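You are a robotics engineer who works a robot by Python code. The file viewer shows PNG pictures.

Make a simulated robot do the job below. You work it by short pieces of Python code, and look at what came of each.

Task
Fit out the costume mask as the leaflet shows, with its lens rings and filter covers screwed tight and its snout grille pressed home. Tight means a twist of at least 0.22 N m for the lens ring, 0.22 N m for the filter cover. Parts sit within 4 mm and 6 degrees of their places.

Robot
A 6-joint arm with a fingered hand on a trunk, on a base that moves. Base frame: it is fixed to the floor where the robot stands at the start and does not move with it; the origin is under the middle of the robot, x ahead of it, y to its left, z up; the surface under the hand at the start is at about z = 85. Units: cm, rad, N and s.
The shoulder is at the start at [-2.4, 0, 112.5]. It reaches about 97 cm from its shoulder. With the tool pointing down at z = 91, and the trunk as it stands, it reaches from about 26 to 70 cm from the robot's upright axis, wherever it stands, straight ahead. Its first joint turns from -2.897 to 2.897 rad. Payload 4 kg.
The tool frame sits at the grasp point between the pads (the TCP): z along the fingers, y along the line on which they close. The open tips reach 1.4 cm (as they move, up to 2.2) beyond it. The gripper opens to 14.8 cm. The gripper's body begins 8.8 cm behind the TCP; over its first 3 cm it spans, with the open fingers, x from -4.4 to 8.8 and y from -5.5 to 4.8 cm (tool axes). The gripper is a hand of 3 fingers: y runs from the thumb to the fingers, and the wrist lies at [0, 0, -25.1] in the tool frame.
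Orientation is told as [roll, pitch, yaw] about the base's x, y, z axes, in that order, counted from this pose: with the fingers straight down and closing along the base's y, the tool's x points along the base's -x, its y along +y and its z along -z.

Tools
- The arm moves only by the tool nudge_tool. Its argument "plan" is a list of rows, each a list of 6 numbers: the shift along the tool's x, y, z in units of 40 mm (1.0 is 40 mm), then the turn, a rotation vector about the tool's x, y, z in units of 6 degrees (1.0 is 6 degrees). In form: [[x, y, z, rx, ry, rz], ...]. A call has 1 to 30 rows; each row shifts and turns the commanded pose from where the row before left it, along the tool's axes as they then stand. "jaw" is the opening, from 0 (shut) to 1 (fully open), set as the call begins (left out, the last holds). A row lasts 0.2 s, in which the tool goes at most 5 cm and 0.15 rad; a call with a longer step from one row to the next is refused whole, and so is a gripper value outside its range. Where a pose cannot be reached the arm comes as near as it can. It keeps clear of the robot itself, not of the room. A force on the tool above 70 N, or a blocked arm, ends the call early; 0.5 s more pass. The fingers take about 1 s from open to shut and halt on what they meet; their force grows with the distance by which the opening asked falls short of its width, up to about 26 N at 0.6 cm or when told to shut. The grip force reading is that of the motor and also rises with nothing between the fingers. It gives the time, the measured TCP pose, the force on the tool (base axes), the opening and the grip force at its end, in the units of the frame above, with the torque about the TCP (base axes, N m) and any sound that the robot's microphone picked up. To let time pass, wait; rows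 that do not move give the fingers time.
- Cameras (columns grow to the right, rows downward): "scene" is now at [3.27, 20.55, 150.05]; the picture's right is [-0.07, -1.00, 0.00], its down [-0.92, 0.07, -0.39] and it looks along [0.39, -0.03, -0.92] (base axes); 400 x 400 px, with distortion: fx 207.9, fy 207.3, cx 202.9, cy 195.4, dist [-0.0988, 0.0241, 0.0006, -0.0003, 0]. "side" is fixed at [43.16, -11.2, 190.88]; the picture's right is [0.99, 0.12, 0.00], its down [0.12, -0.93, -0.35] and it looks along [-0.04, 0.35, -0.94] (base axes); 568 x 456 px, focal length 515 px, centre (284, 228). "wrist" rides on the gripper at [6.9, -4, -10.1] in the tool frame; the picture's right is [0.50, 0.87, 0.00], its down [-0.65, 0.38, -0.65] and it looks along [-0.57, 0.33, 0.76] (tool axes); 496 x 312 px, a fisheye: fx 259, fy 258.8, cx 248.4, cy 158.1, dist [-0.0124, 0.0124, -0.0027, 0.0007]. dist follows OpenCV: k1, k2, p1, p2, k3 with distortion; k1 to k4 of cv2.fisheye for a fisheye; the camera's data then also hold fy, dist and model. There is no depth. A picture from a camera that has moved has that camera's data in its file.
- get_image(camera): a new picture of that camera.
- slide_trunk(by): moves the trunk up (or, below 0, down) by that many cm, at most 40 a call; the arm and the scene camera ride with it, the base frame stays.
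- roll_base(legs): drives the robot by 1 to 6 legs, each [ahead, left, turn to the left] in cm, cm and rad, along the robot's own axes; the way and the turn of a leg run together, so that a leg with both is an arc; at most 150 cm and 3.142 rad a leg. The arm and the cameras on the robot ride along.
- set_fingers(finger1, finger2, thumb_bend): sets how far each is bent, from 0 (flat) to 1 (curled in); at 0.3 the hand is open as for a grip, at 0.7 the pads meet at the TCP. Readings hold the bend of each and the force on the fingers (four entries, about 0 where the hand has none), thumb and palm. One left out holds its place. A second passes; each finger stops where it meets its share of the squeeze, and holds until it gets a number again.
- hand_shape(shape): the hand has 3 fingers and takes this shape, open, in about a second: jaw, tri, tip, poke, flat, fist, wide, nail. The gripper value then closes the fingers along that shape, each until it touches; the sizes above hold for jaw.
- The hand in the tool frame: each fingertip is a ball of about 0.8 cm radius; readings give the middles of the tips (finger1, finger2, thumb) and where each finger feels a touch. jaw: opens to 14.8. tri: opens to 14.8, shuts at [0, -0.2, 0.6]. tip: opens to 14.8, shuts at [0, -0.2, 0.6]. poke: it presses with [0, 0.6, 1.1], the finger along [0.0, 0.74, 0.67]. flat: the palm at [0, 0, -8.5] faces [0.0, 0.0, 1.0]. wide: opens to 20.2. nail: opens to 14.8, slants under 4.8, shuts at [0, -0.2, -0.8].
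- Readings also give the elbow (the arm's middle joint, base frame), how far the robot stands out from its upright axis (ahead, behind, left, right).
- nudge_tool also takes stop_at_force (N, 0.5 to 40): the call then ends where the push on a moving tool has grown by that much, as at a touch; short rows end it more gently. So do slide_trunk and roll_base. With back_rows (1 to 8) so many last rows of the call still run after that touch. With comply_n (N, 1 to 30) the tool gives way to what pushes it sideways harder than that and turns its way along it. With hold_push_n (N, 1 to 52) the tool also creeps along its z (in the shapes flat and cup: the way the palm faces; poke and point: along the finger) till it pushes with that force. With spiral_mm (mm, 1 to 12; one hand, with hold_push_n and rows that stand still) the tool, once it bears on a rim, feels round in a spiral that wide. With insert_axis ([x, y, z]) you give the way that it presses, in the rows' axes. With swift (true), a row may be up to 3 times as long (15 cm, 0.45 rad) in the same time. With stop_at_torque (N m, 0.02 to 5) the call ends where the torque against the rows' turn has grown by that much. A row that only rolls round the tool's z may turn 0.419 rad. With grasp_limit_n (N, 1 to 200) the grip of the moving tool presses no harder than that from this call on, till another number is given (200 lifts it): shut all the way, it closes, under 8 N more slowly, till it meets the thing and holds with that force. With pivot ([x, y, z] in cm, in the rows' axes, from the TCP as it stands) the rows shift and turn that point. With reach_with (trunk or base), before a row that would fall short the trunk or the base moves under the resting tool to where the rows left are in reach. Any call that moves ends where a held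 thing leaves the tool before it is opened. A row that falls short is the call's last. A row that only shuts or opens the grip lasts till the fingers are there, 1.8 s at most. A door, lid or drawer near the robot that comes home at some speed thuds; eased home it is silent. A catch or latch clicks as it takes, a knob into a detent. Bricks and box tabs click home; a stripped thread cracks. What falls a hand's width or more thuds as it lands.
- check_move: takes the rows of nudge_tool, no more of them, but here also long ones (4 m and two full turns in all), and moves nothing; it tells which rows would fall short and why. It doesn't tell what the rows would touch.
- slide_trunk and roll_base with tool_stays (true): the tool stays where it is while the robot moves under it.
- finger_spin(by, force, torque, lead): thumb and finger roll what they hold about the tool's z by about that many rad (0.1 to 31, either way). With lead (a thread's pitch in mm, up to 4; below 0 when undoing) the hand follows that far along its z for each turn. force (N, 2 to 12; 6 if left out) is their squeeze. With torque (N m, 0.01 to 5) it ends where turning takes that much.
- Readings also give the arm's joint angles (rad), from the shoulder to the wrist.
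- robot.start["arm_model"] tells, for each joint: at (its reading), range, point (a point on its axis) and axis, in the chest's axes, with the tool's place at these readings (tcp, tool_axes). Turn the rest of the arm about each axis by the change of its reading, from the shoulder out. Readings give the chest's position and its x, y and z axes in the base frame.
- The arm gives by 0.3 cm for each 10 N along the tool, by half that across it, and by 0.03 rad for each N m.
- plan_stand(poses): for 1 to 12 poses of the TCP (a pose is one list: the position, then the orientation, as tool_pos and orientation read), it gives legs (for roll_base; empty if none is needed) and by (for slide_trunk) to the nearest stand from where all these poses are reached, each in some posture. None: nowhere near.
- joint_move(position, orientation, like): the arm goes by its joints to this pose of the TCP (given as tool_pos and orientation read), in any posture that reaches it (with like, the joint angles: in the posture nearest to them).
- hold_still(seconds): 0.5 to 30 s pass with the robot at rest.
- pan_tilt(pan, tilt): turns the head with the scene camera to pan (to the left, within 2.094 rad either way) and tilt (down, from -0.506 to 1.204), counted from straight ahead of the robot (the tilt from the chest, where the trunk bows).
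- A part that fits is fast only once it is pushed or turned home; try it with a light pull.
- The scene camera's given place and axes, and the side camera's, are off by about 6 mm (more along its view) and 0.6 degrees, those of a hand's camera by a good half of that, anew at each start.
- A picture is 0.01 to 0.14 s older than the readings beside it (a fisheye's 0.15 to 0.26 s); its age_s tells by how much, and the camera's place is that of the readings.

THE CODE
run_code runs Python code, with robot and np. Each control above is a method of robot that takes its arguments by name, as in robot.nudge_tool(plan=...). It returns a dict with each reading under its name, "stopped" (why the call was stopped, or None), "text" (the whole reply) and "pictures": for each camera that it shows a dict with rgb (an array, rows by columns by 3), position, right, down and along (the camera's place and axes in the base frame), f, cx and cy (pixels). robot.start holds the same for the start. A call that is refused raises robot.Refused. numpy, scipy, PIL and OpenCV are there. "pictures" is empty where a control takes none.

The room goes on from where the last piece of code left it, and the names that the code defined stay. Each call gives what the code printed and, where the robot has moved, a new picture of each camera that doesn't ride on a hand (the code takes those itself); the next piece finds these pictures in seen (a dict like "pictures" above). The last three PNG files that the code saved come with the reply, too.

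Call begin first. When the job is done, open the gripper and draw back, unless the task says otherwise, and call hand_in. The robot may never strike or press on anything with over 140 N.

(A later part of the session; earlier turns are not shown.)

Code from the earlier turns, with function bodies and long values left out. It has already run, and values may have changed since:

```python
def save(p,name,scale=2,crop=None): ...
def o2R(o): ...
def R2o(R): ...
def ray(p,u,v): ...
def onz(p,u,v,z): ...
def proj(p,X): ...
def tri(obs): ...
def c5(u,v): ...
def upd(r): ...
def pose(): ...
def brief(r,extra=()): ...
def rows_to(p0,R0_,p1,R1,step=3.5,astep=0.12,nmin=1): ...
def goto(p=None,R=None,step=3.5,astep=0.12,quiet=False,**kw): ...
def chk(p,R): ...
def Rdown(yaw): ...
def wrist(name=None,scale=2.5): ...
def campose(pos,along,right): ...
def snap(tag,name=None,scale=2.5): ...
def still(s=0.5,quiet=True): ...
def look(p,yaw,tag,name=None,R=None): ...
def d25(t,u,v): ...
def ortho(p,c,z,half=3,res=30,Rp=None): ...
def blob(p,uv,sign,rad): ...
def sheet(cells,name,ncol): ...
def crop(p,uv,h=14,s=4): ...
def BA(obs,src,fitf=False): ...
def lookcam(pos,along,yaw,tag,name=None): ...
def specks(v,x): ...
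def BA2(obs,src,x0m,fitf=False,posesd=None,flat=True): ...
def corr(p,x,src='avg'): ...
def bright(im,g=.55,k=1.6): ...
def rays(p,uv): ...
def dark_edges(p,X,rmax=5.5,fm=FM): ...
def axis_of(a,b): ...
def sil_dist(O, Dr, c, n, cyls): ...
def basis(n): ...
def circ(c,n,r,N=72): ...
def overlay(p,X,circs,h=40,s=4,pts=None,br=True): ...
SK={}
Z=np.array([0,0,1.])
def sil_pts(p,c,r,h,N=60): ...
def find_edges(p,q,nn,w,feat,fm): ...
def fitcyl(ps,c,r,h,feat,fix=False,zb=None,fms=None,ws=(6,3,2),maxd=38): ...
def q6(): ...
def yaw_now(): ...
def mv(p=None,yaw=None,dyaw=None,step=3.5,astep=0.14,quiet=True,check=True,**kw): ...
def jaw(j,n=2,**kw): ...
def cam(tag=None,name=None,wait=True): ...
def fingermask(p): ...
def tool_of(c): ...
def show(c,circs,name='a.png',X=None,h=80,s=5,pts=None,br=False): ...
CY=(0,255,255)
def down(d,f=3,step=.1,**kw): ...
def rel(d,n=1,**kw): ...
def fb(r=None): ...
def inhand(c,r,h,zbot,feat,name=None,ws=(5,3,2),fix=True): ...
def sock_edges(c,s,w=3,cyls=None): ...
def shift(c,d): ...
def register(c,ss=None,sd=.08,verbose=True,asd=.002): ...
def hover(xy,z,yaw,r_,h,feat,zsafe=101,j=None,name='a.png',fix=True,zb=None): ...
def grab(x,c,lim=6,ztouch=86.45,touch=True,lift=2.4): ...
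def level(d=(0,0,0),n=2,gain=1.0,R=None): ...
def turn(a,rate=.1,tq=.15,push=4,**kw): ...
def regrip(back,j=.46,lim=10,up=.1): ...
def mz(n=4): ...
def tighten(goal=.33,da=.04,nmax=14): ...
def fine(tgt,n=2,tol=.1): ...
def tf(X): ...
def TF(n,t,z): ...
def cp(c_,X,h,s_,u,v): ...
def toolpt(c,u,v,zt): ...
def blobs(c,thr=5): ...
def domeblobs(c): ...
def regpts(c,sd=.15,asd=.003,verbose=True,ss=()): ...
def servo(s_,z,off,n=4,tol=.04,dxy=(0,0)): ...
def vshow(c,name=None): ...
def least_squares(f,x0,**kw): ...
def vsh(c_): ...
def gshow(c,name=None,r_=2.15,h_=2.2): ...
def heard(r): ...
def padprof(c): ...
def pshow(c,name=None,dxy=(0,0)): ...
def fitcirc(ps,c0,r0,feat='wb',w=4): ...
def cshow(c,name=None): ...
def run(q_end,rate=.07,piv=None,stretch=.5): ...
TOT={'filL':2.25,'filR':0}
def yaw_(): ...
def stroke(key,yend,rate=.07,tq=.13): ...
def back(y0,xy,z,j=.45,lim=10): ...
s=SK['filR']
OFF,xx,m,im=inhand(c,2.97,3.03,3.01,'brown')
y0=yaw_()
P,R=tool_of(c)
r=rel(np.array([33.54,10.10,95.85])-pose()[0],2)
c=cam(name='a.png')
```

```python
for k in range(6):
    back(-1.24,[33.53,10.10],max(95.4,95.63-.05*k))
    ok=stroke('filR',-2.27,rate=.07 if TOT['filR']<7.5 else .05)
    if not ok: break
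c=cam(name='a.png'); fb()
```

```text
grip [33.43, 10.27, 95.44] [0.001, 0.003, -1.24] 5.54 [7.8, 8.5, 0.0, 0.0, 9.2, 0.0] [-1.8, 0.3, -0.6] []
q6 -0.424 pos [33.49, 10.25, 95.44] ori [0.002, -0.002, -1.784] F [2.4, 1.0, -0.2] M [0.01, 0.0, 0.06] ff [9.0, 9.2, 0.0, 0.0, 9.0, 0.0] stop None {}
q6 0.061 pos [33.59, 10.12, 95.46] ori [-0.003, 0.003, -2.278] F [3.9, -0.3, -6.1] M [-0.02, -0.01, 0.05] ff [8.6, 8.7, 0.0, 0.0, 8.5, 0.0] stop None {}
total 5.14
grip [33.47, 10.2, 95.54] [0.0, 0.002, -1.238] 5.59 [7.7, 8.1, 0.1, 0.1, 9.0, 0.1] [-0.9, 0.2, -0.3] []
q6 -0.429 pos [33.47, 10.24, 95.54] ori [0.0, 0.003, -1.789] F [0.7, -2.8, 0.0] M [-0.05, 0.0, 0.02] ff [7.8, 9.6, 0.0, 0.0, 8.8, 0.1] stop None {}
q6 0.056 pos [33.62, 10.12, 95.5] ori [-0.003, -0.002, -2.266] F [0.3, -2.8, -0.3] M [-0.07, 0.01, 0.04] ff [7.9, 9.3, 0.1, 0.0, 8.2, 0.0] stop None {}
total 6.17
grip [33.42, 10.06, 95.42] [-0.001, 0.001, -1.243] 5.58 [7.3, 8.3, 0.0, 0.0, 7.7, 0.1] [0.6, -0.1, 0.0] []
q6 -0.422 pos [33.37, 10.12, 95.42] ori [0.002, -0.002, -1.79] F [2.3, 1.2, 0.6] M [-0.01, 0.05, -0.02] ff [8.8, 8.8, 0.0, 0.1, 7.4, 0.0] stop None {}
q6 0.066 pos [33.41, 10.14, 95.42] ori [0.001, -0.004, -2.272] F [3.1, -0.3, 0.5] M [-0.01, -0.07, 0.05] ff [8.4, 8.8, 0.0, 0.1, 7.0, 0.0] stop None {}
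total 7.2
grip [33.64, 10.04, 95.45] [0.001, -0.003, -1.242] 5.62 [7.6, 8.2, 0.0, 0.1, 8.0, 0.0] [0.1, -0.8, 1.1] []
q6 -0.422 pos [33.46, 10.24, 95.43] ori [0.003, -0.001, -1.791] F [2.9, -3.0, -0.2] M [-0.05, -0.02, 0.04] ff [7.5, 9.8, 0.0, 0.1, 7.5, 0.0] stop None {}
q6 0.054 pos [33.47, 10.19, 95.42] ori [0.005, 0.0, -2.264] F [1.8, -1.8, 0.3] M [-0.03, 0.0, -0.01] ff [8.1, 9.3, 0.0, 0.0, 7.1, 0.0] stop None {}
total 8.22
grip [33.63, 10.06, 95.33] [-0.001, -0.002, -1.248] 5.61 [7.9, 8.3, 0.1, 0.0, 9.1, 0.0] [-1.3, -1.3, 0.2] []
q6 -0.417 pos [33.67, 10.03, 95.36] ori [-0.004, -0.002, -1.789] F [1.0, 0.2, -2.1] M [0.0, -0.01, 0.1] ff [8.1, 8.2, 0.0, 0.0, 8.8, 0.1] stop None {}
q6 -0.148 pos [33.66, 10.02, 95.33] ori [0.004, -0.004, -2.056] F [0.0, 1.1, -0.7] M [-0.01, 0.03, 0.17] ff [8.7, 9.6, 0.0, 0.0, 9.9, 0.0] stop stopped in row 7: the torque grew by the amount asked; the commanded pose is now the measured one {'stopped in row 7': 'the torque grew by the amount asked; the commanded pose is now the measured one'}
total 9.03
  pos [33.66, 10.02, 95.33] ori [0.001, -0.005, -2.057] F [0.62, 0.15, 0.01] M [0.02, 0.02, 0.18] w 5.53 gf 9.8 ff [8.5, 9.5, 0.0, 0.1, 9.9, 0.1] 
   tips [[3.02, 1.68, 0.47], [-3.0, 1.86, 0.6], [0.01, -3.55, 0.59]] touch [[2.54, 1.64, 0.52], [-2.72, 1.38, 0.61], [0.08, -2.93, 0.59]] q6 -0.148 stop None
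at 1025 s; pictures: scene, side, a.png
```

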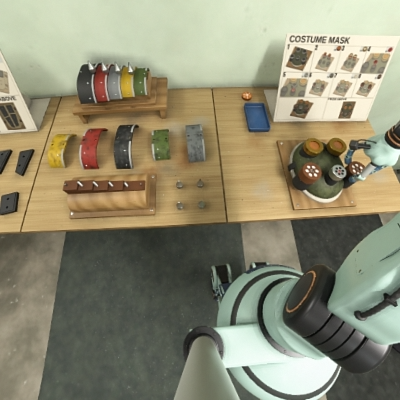

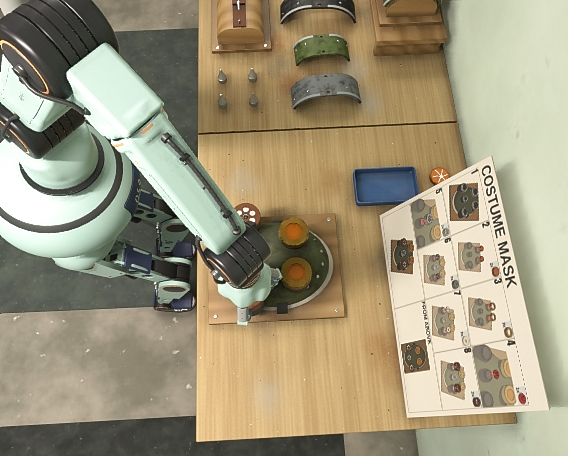

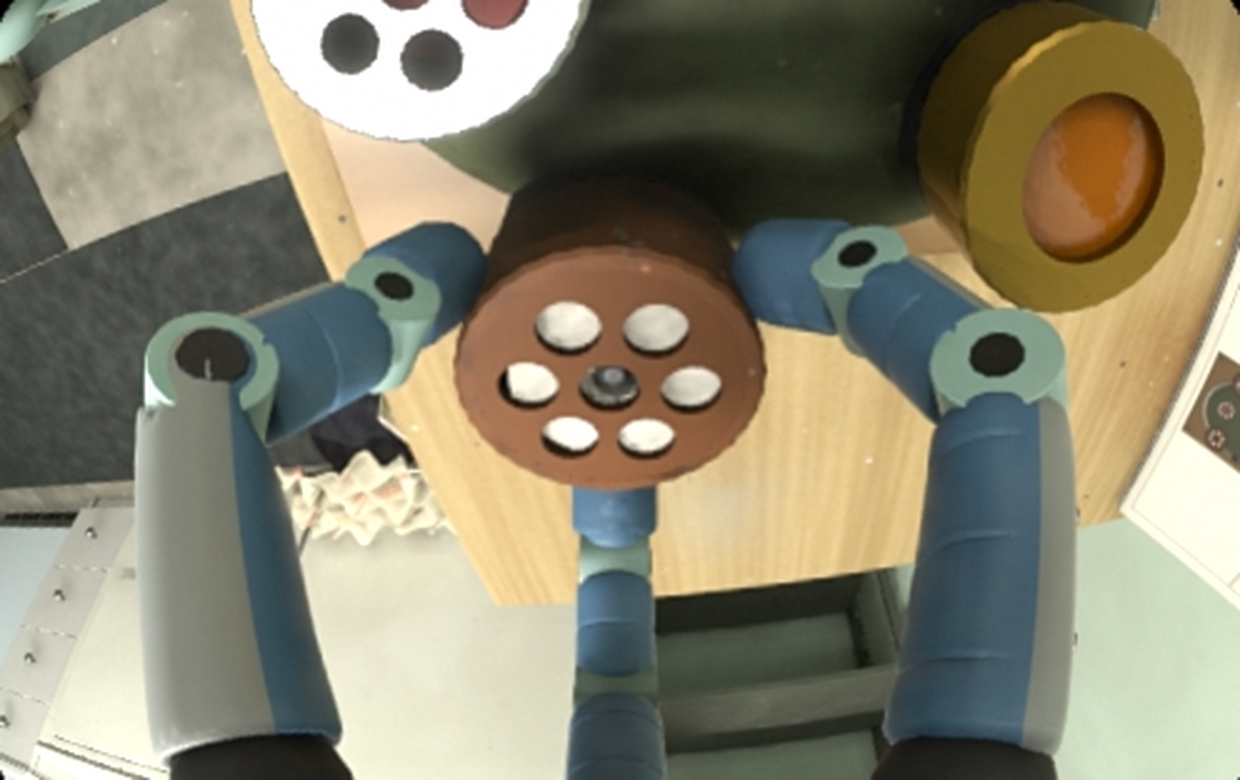

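```python
back(-1.5,[33.53,10.10],95.35,lim=14)
m=tighten(.33,.04,14); print(m,yaw_())
c=cam(name='a.png'); fb()
```

```text
grip [33.42, 10.17, 95.28] [0.003, -0.006, -1.497] 5.34 [11.9, 12.4, 0.0, 0.1, 11.8, 0.1] [1.1, -0.2, 1.2] []
q6 -0.679 Mz 0.243 [33.43, 10.18, 95.3] [-0.53, -2.39, -2.66] [12.2, 13.5, 0.1, 0.0, 12.8, 0.0] [] None
q6 -0.639 Mz 0.290 [33.44, 10.16, 95.33] [-1.49, 0.64, -3.03] [12.7, 13.1, 0.0, 0.0, 13.1, 0.1] [] None
q6 -0.602 Mz 0.320 [33.4, 10.16, 95.31] [2.27, 0.96, -0.65] [13.8, 14.3, 0.0, 0.1, 12.0, 0.0] [] None
q6 -0.562 Mz 0.367 [33.42, 10.17, 95.33] [-1.24, 1.06, -3.0] [13.4, 13.8, 0.0, 0.0, 13.0, 0.0] [] None
0.3666666666666667 -1.652
  pos [33.42, 10.17, 95.33] ori [0.0, -0.004, -1.652] F [-1.15, 0.93, -2.93] M [-0.03, -0.04, 0.35] w 5.32 gf 14.3 ff [13.4, 13.8, 0.1, 0.0, 13.1, 0.0] 
   tips [[2.95, 1.79, 0.54], [-2.97, 1.88, 0.65], [-0.03, -3.45, 0.64]] touch [[2.5, 1.64, 0.63], [-2.59, 1.4, 0.59], [0.1, -2.91, 0.54]] q6 -0.562 stop None
at 1039 s; pictures: scene, side, a.png
```

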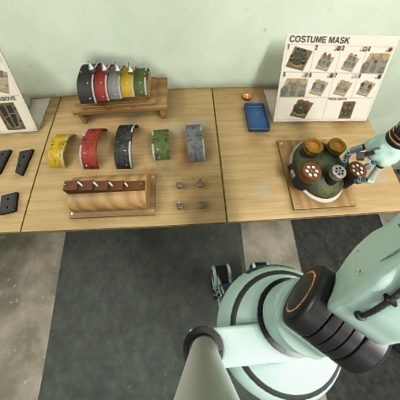

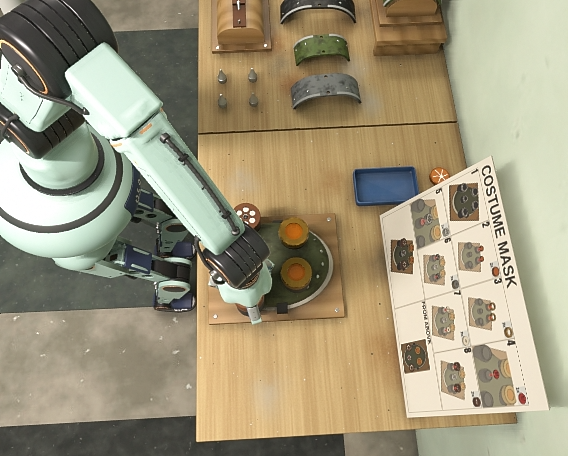

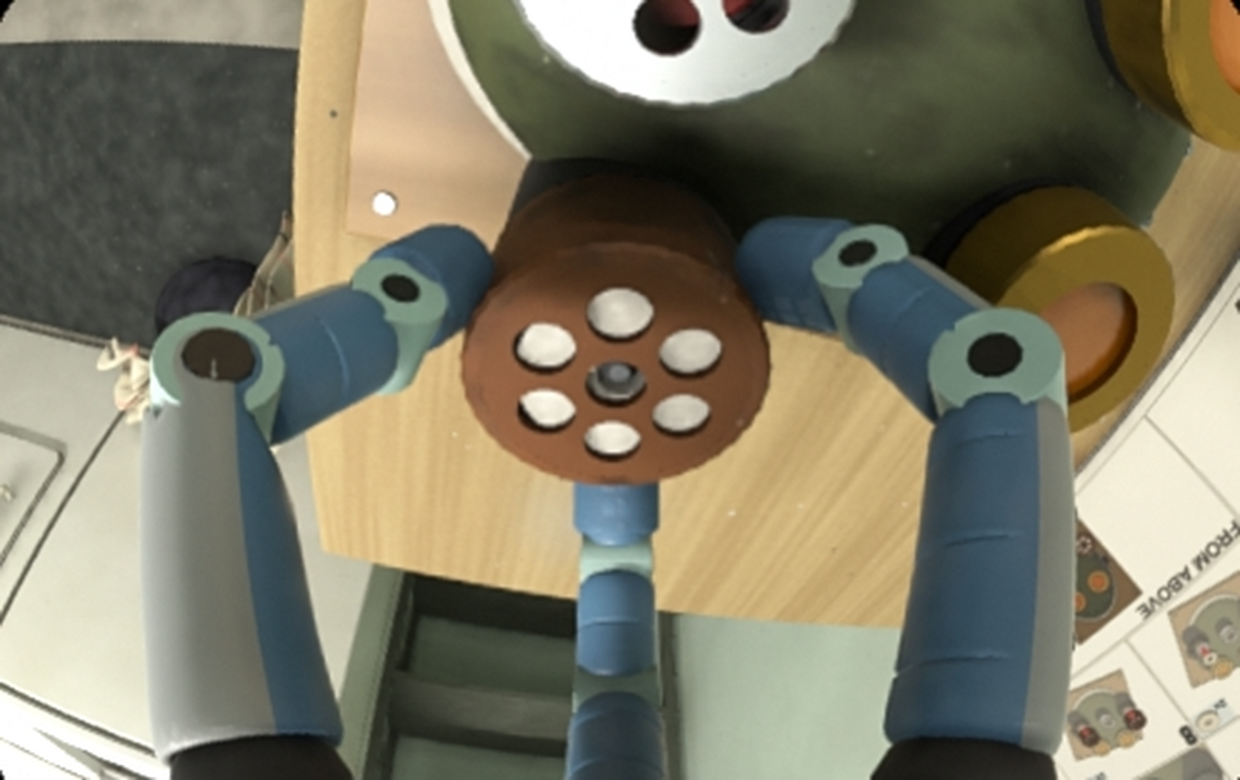

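```python
r=jaw(.46,4,grasp_limit_n=10); fb(); print(heard(r))
r=rel([0,0,3],5,stop_at_force=3); print(heard(r),r['stopped'])
r=mv([33.5,10.1,103]); 
r=mv([30.9,17.55,103],-0.35,jaw=.7); print(heard(r))
F0=regpts(cam(name='a.png'))
r=mv([30.9,17.55,103],0.4); F1=regpts(cam())
r=mv([30.9,17.55,103],-1.1); F2=regpts(cam(name='b.png'))
x,m=fitcirc([F0,F1,F2],np.array([30.9,17.55,96.93]),2.15); print('grille',x[:3]-[30.9,17.55,95.59],x[3],np.degrees(x[4:]),m)
cs=[]
for k,h,rr in (('filL',2.1,2.97),('filR',2.1,2.97),('eyeL',1.0,2.9),('eyeR',1.0,2.9)):
    print(k,SK[k])
```

```text
pos [33.44, 10.15, 95.35] ori [-0.001, -0.003, -1.662] F [-0.33, 0.2, -1.57] M [-0.01, -0.03, -0.01] w 6.83 gf 0.1 ff [0.0, 0.0, 0.1, 0.1, 0.1, 0.1] 
   tips [[3.64, 2.13, 0.55], [-3.62, 2.09, 0.65], [-0.01, -4.2, 0.62]] touch None q6 -0.552 stop None 
[]
[] None
[]
  regpts [-0.03 -0.09  0.05  0.27  0.29  0.25] n 17 dome 7 rms 0.23
  regpts [-0.01 -0.02  0.14 -1.21  2.75 -1.1 ] n 12 dome 7 rms 0.33
  regpts [-0.04  0.01  0.    0.53  0.05 -0.65] n 13 dome 8 rms 0.18
grille [-0.01  0.01  1.37] 2.1778690043909164 [-0.13 -0.09] 0.01564381665361747
filL [30.68 25.41 93.33  2.41  2.89  1.28]
filR [33.51 10.08 93.34  2.41  2.89  1.28]
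eyeL [40.55 23.6  94.65  2.39  2.89  1.31]
eyeR [42.12 15.31 94.57  2.42  2.9   1.32]
at 1052 s; pictures: scene, side, a.png, b.png
```

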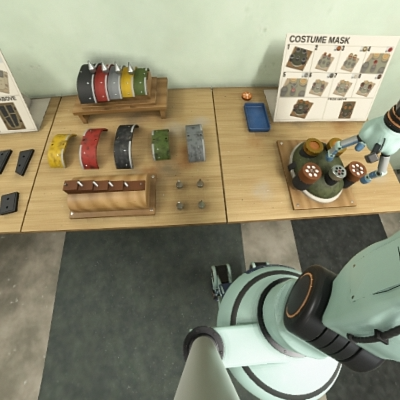

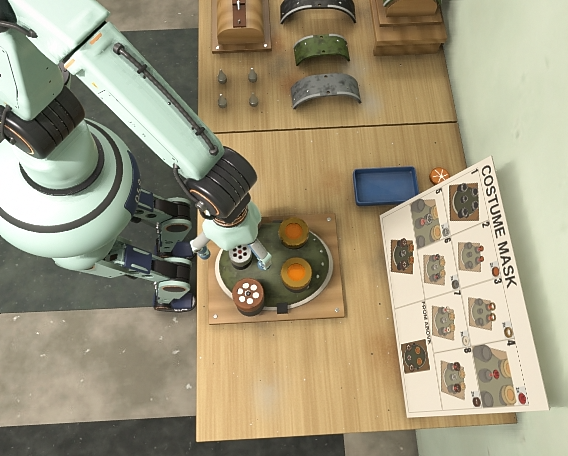

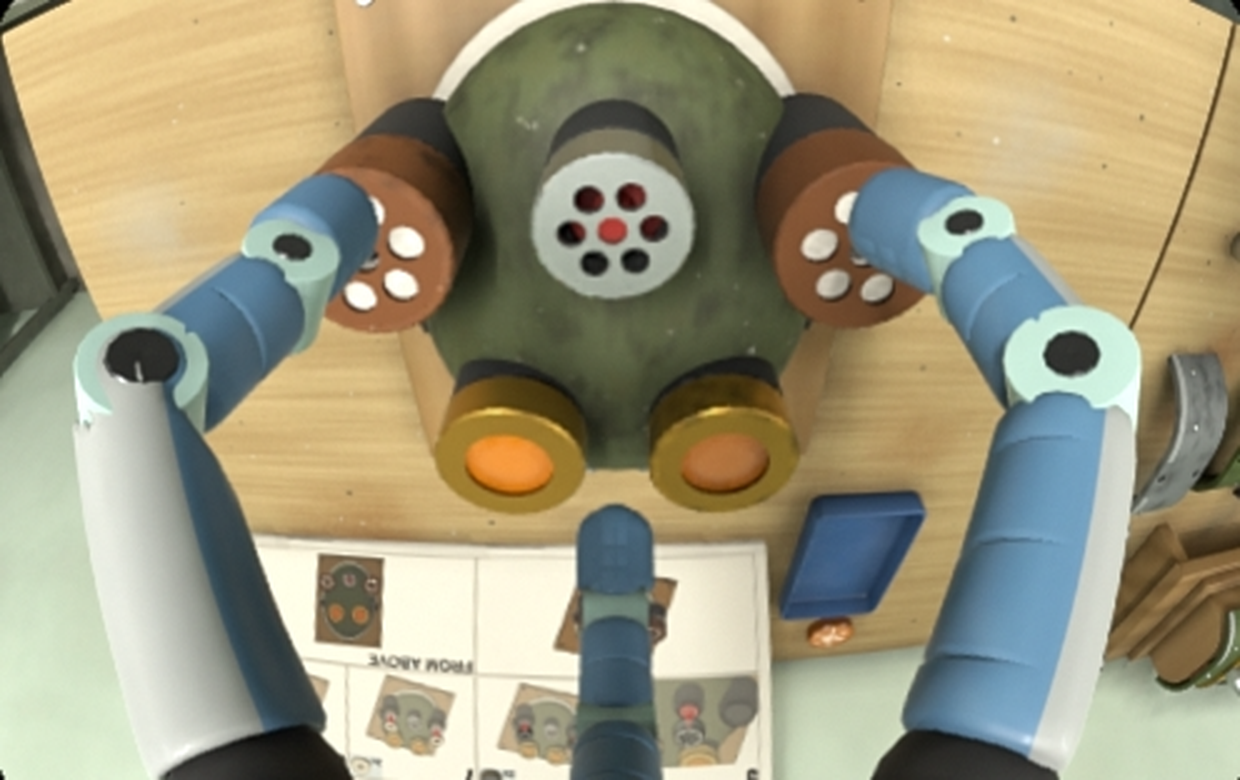

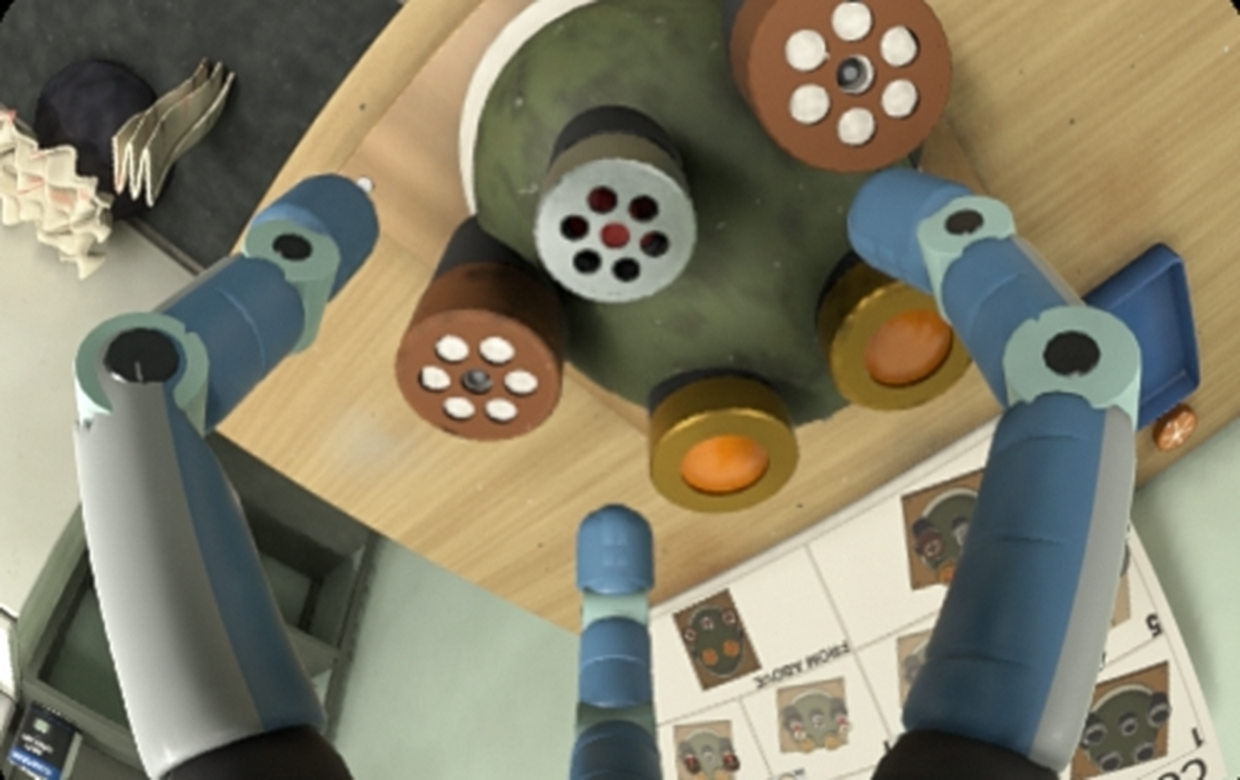

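```python
cells=[]
for k,c_ in (('filL',F2),('filR',F2),('filL',F1),('filR',F1),('eyeL',F0),('eyeR',F0)):
    S=SK[k]; top=(S[2]+2.2) if k[0]=='f' else S[2]+1.0; rr=2.97
    cells.append(show(c_,[(circ(np.r_[S[:2],top],Z,rr),CY)],None,h=60,s=5))
sheet(cells,'a.png',3)
r=mv([30.9,17.55,112],-0.35,jaw=1.0)
F3=cam(name='b.png')
r=mv([22,24,116],-0.35); print(heard(r)); fb()
```

```text
[]
  pos [21.92, 24.13, 115.94] ori [-0.005, -0.001, -0.354] F [-0.3, 0.2, -0.7] M [-0.01, -0.03, 0.0] w 14.8 gf 0.1 ff [0.0, 0.0, 0.0, 0.0, 0.0, 0.1] 
   tips [[7.09, 4.1, 0.56], [-7.06, 4.09, 0.58], [-0.05, -8.25, 0.6]] touch None q6 -1.623 stop None
at 1055 s; pictures: scene, side, a.png, b.png
```

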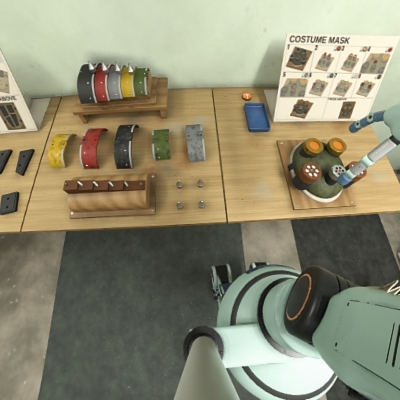

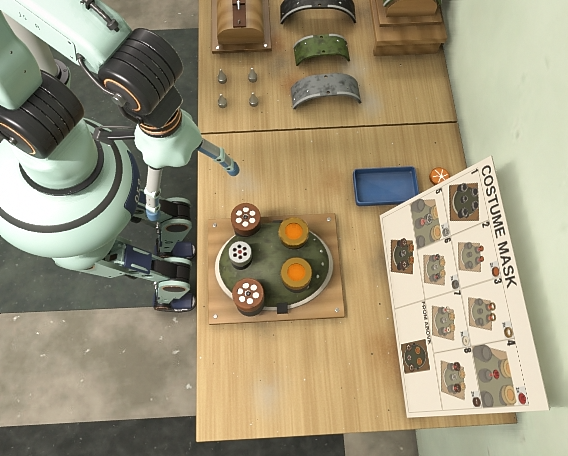

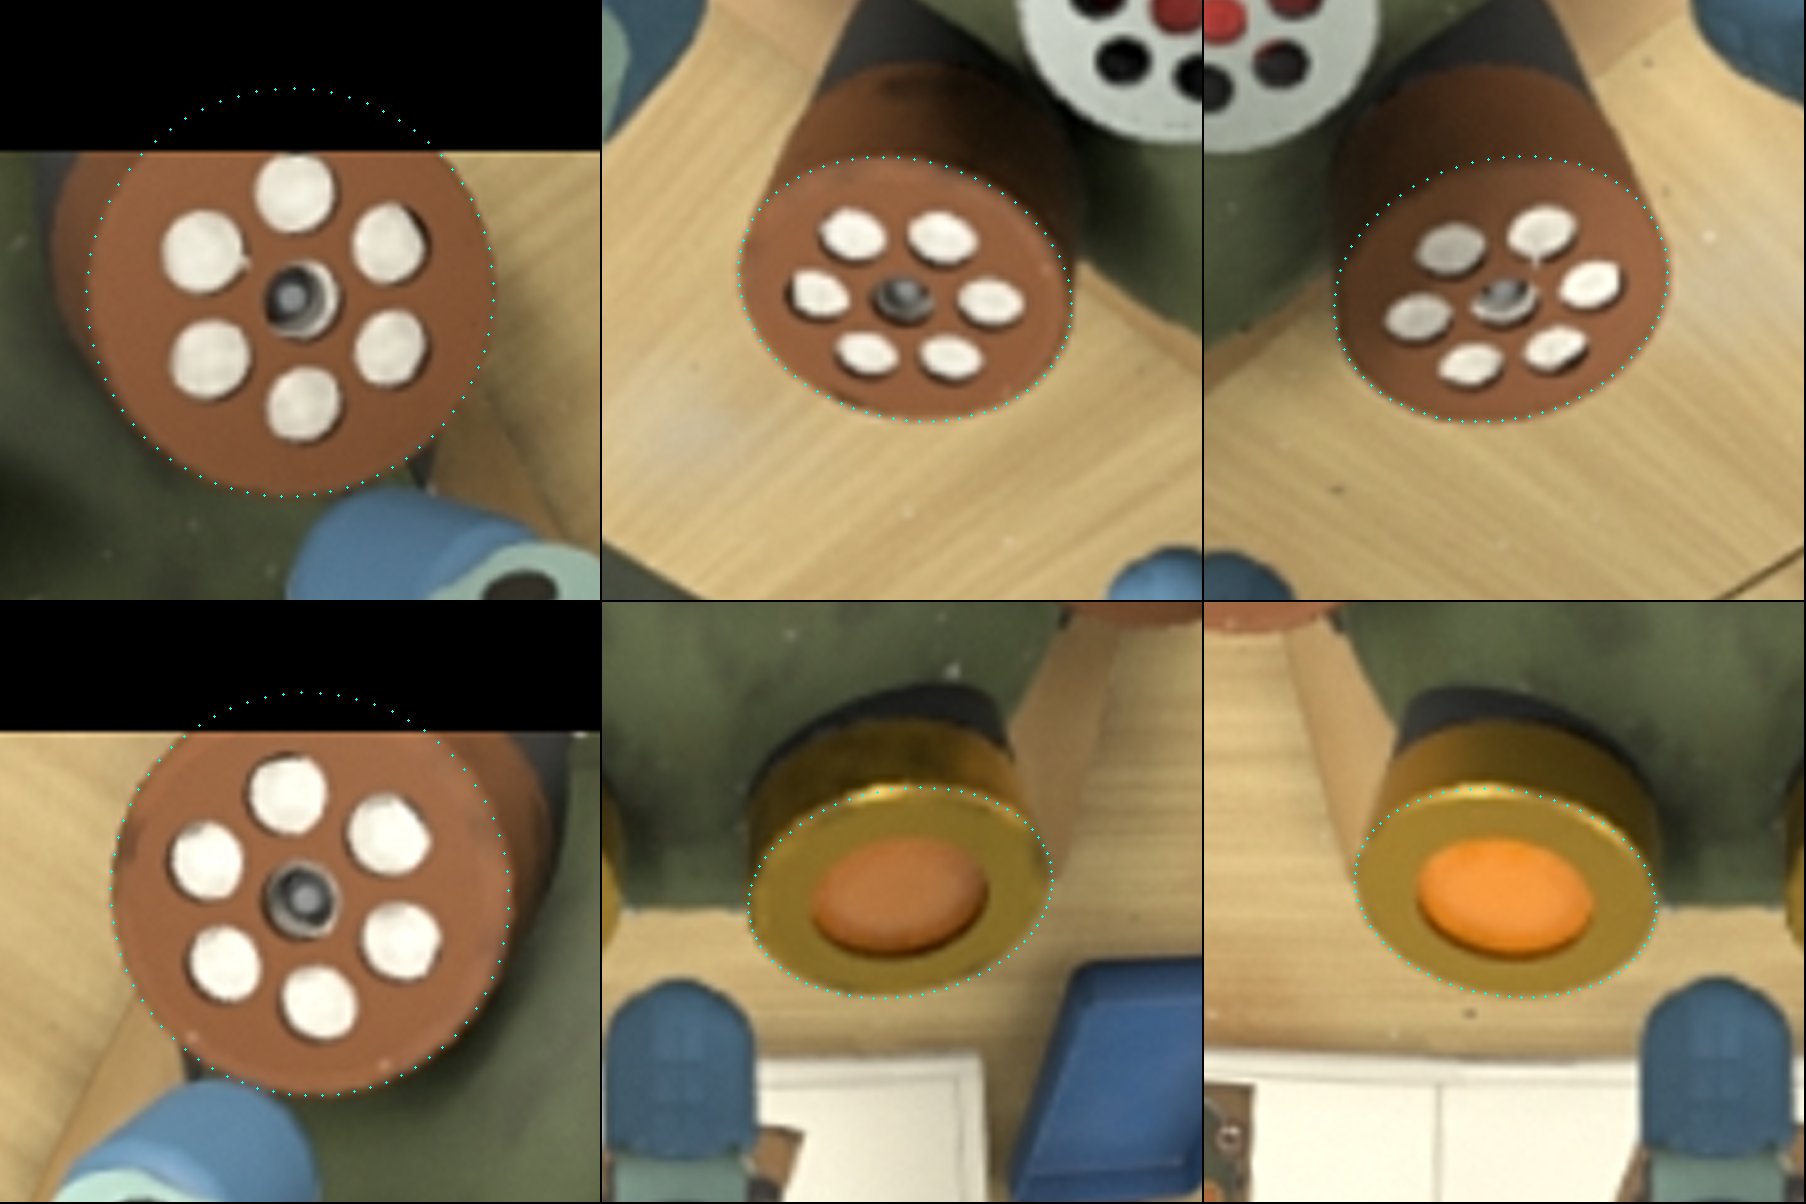

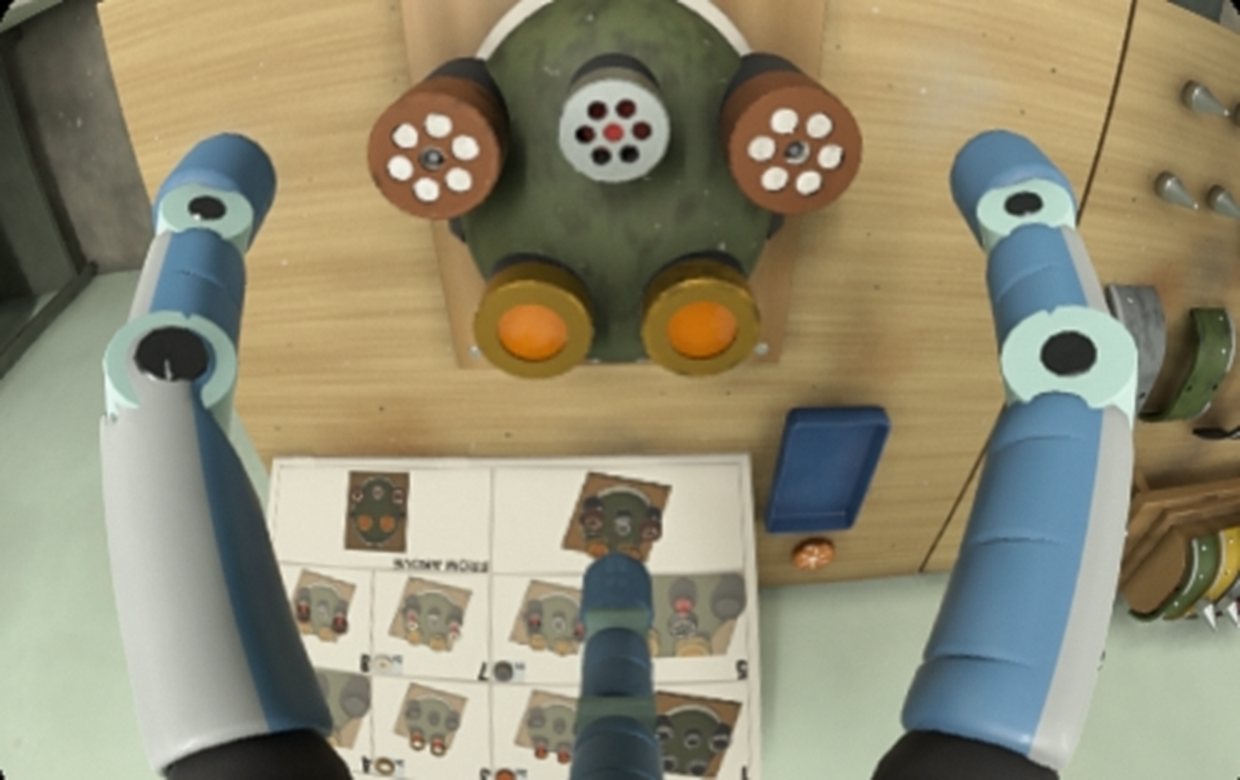

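Request:
hand_in()

```text
Handed in.
```

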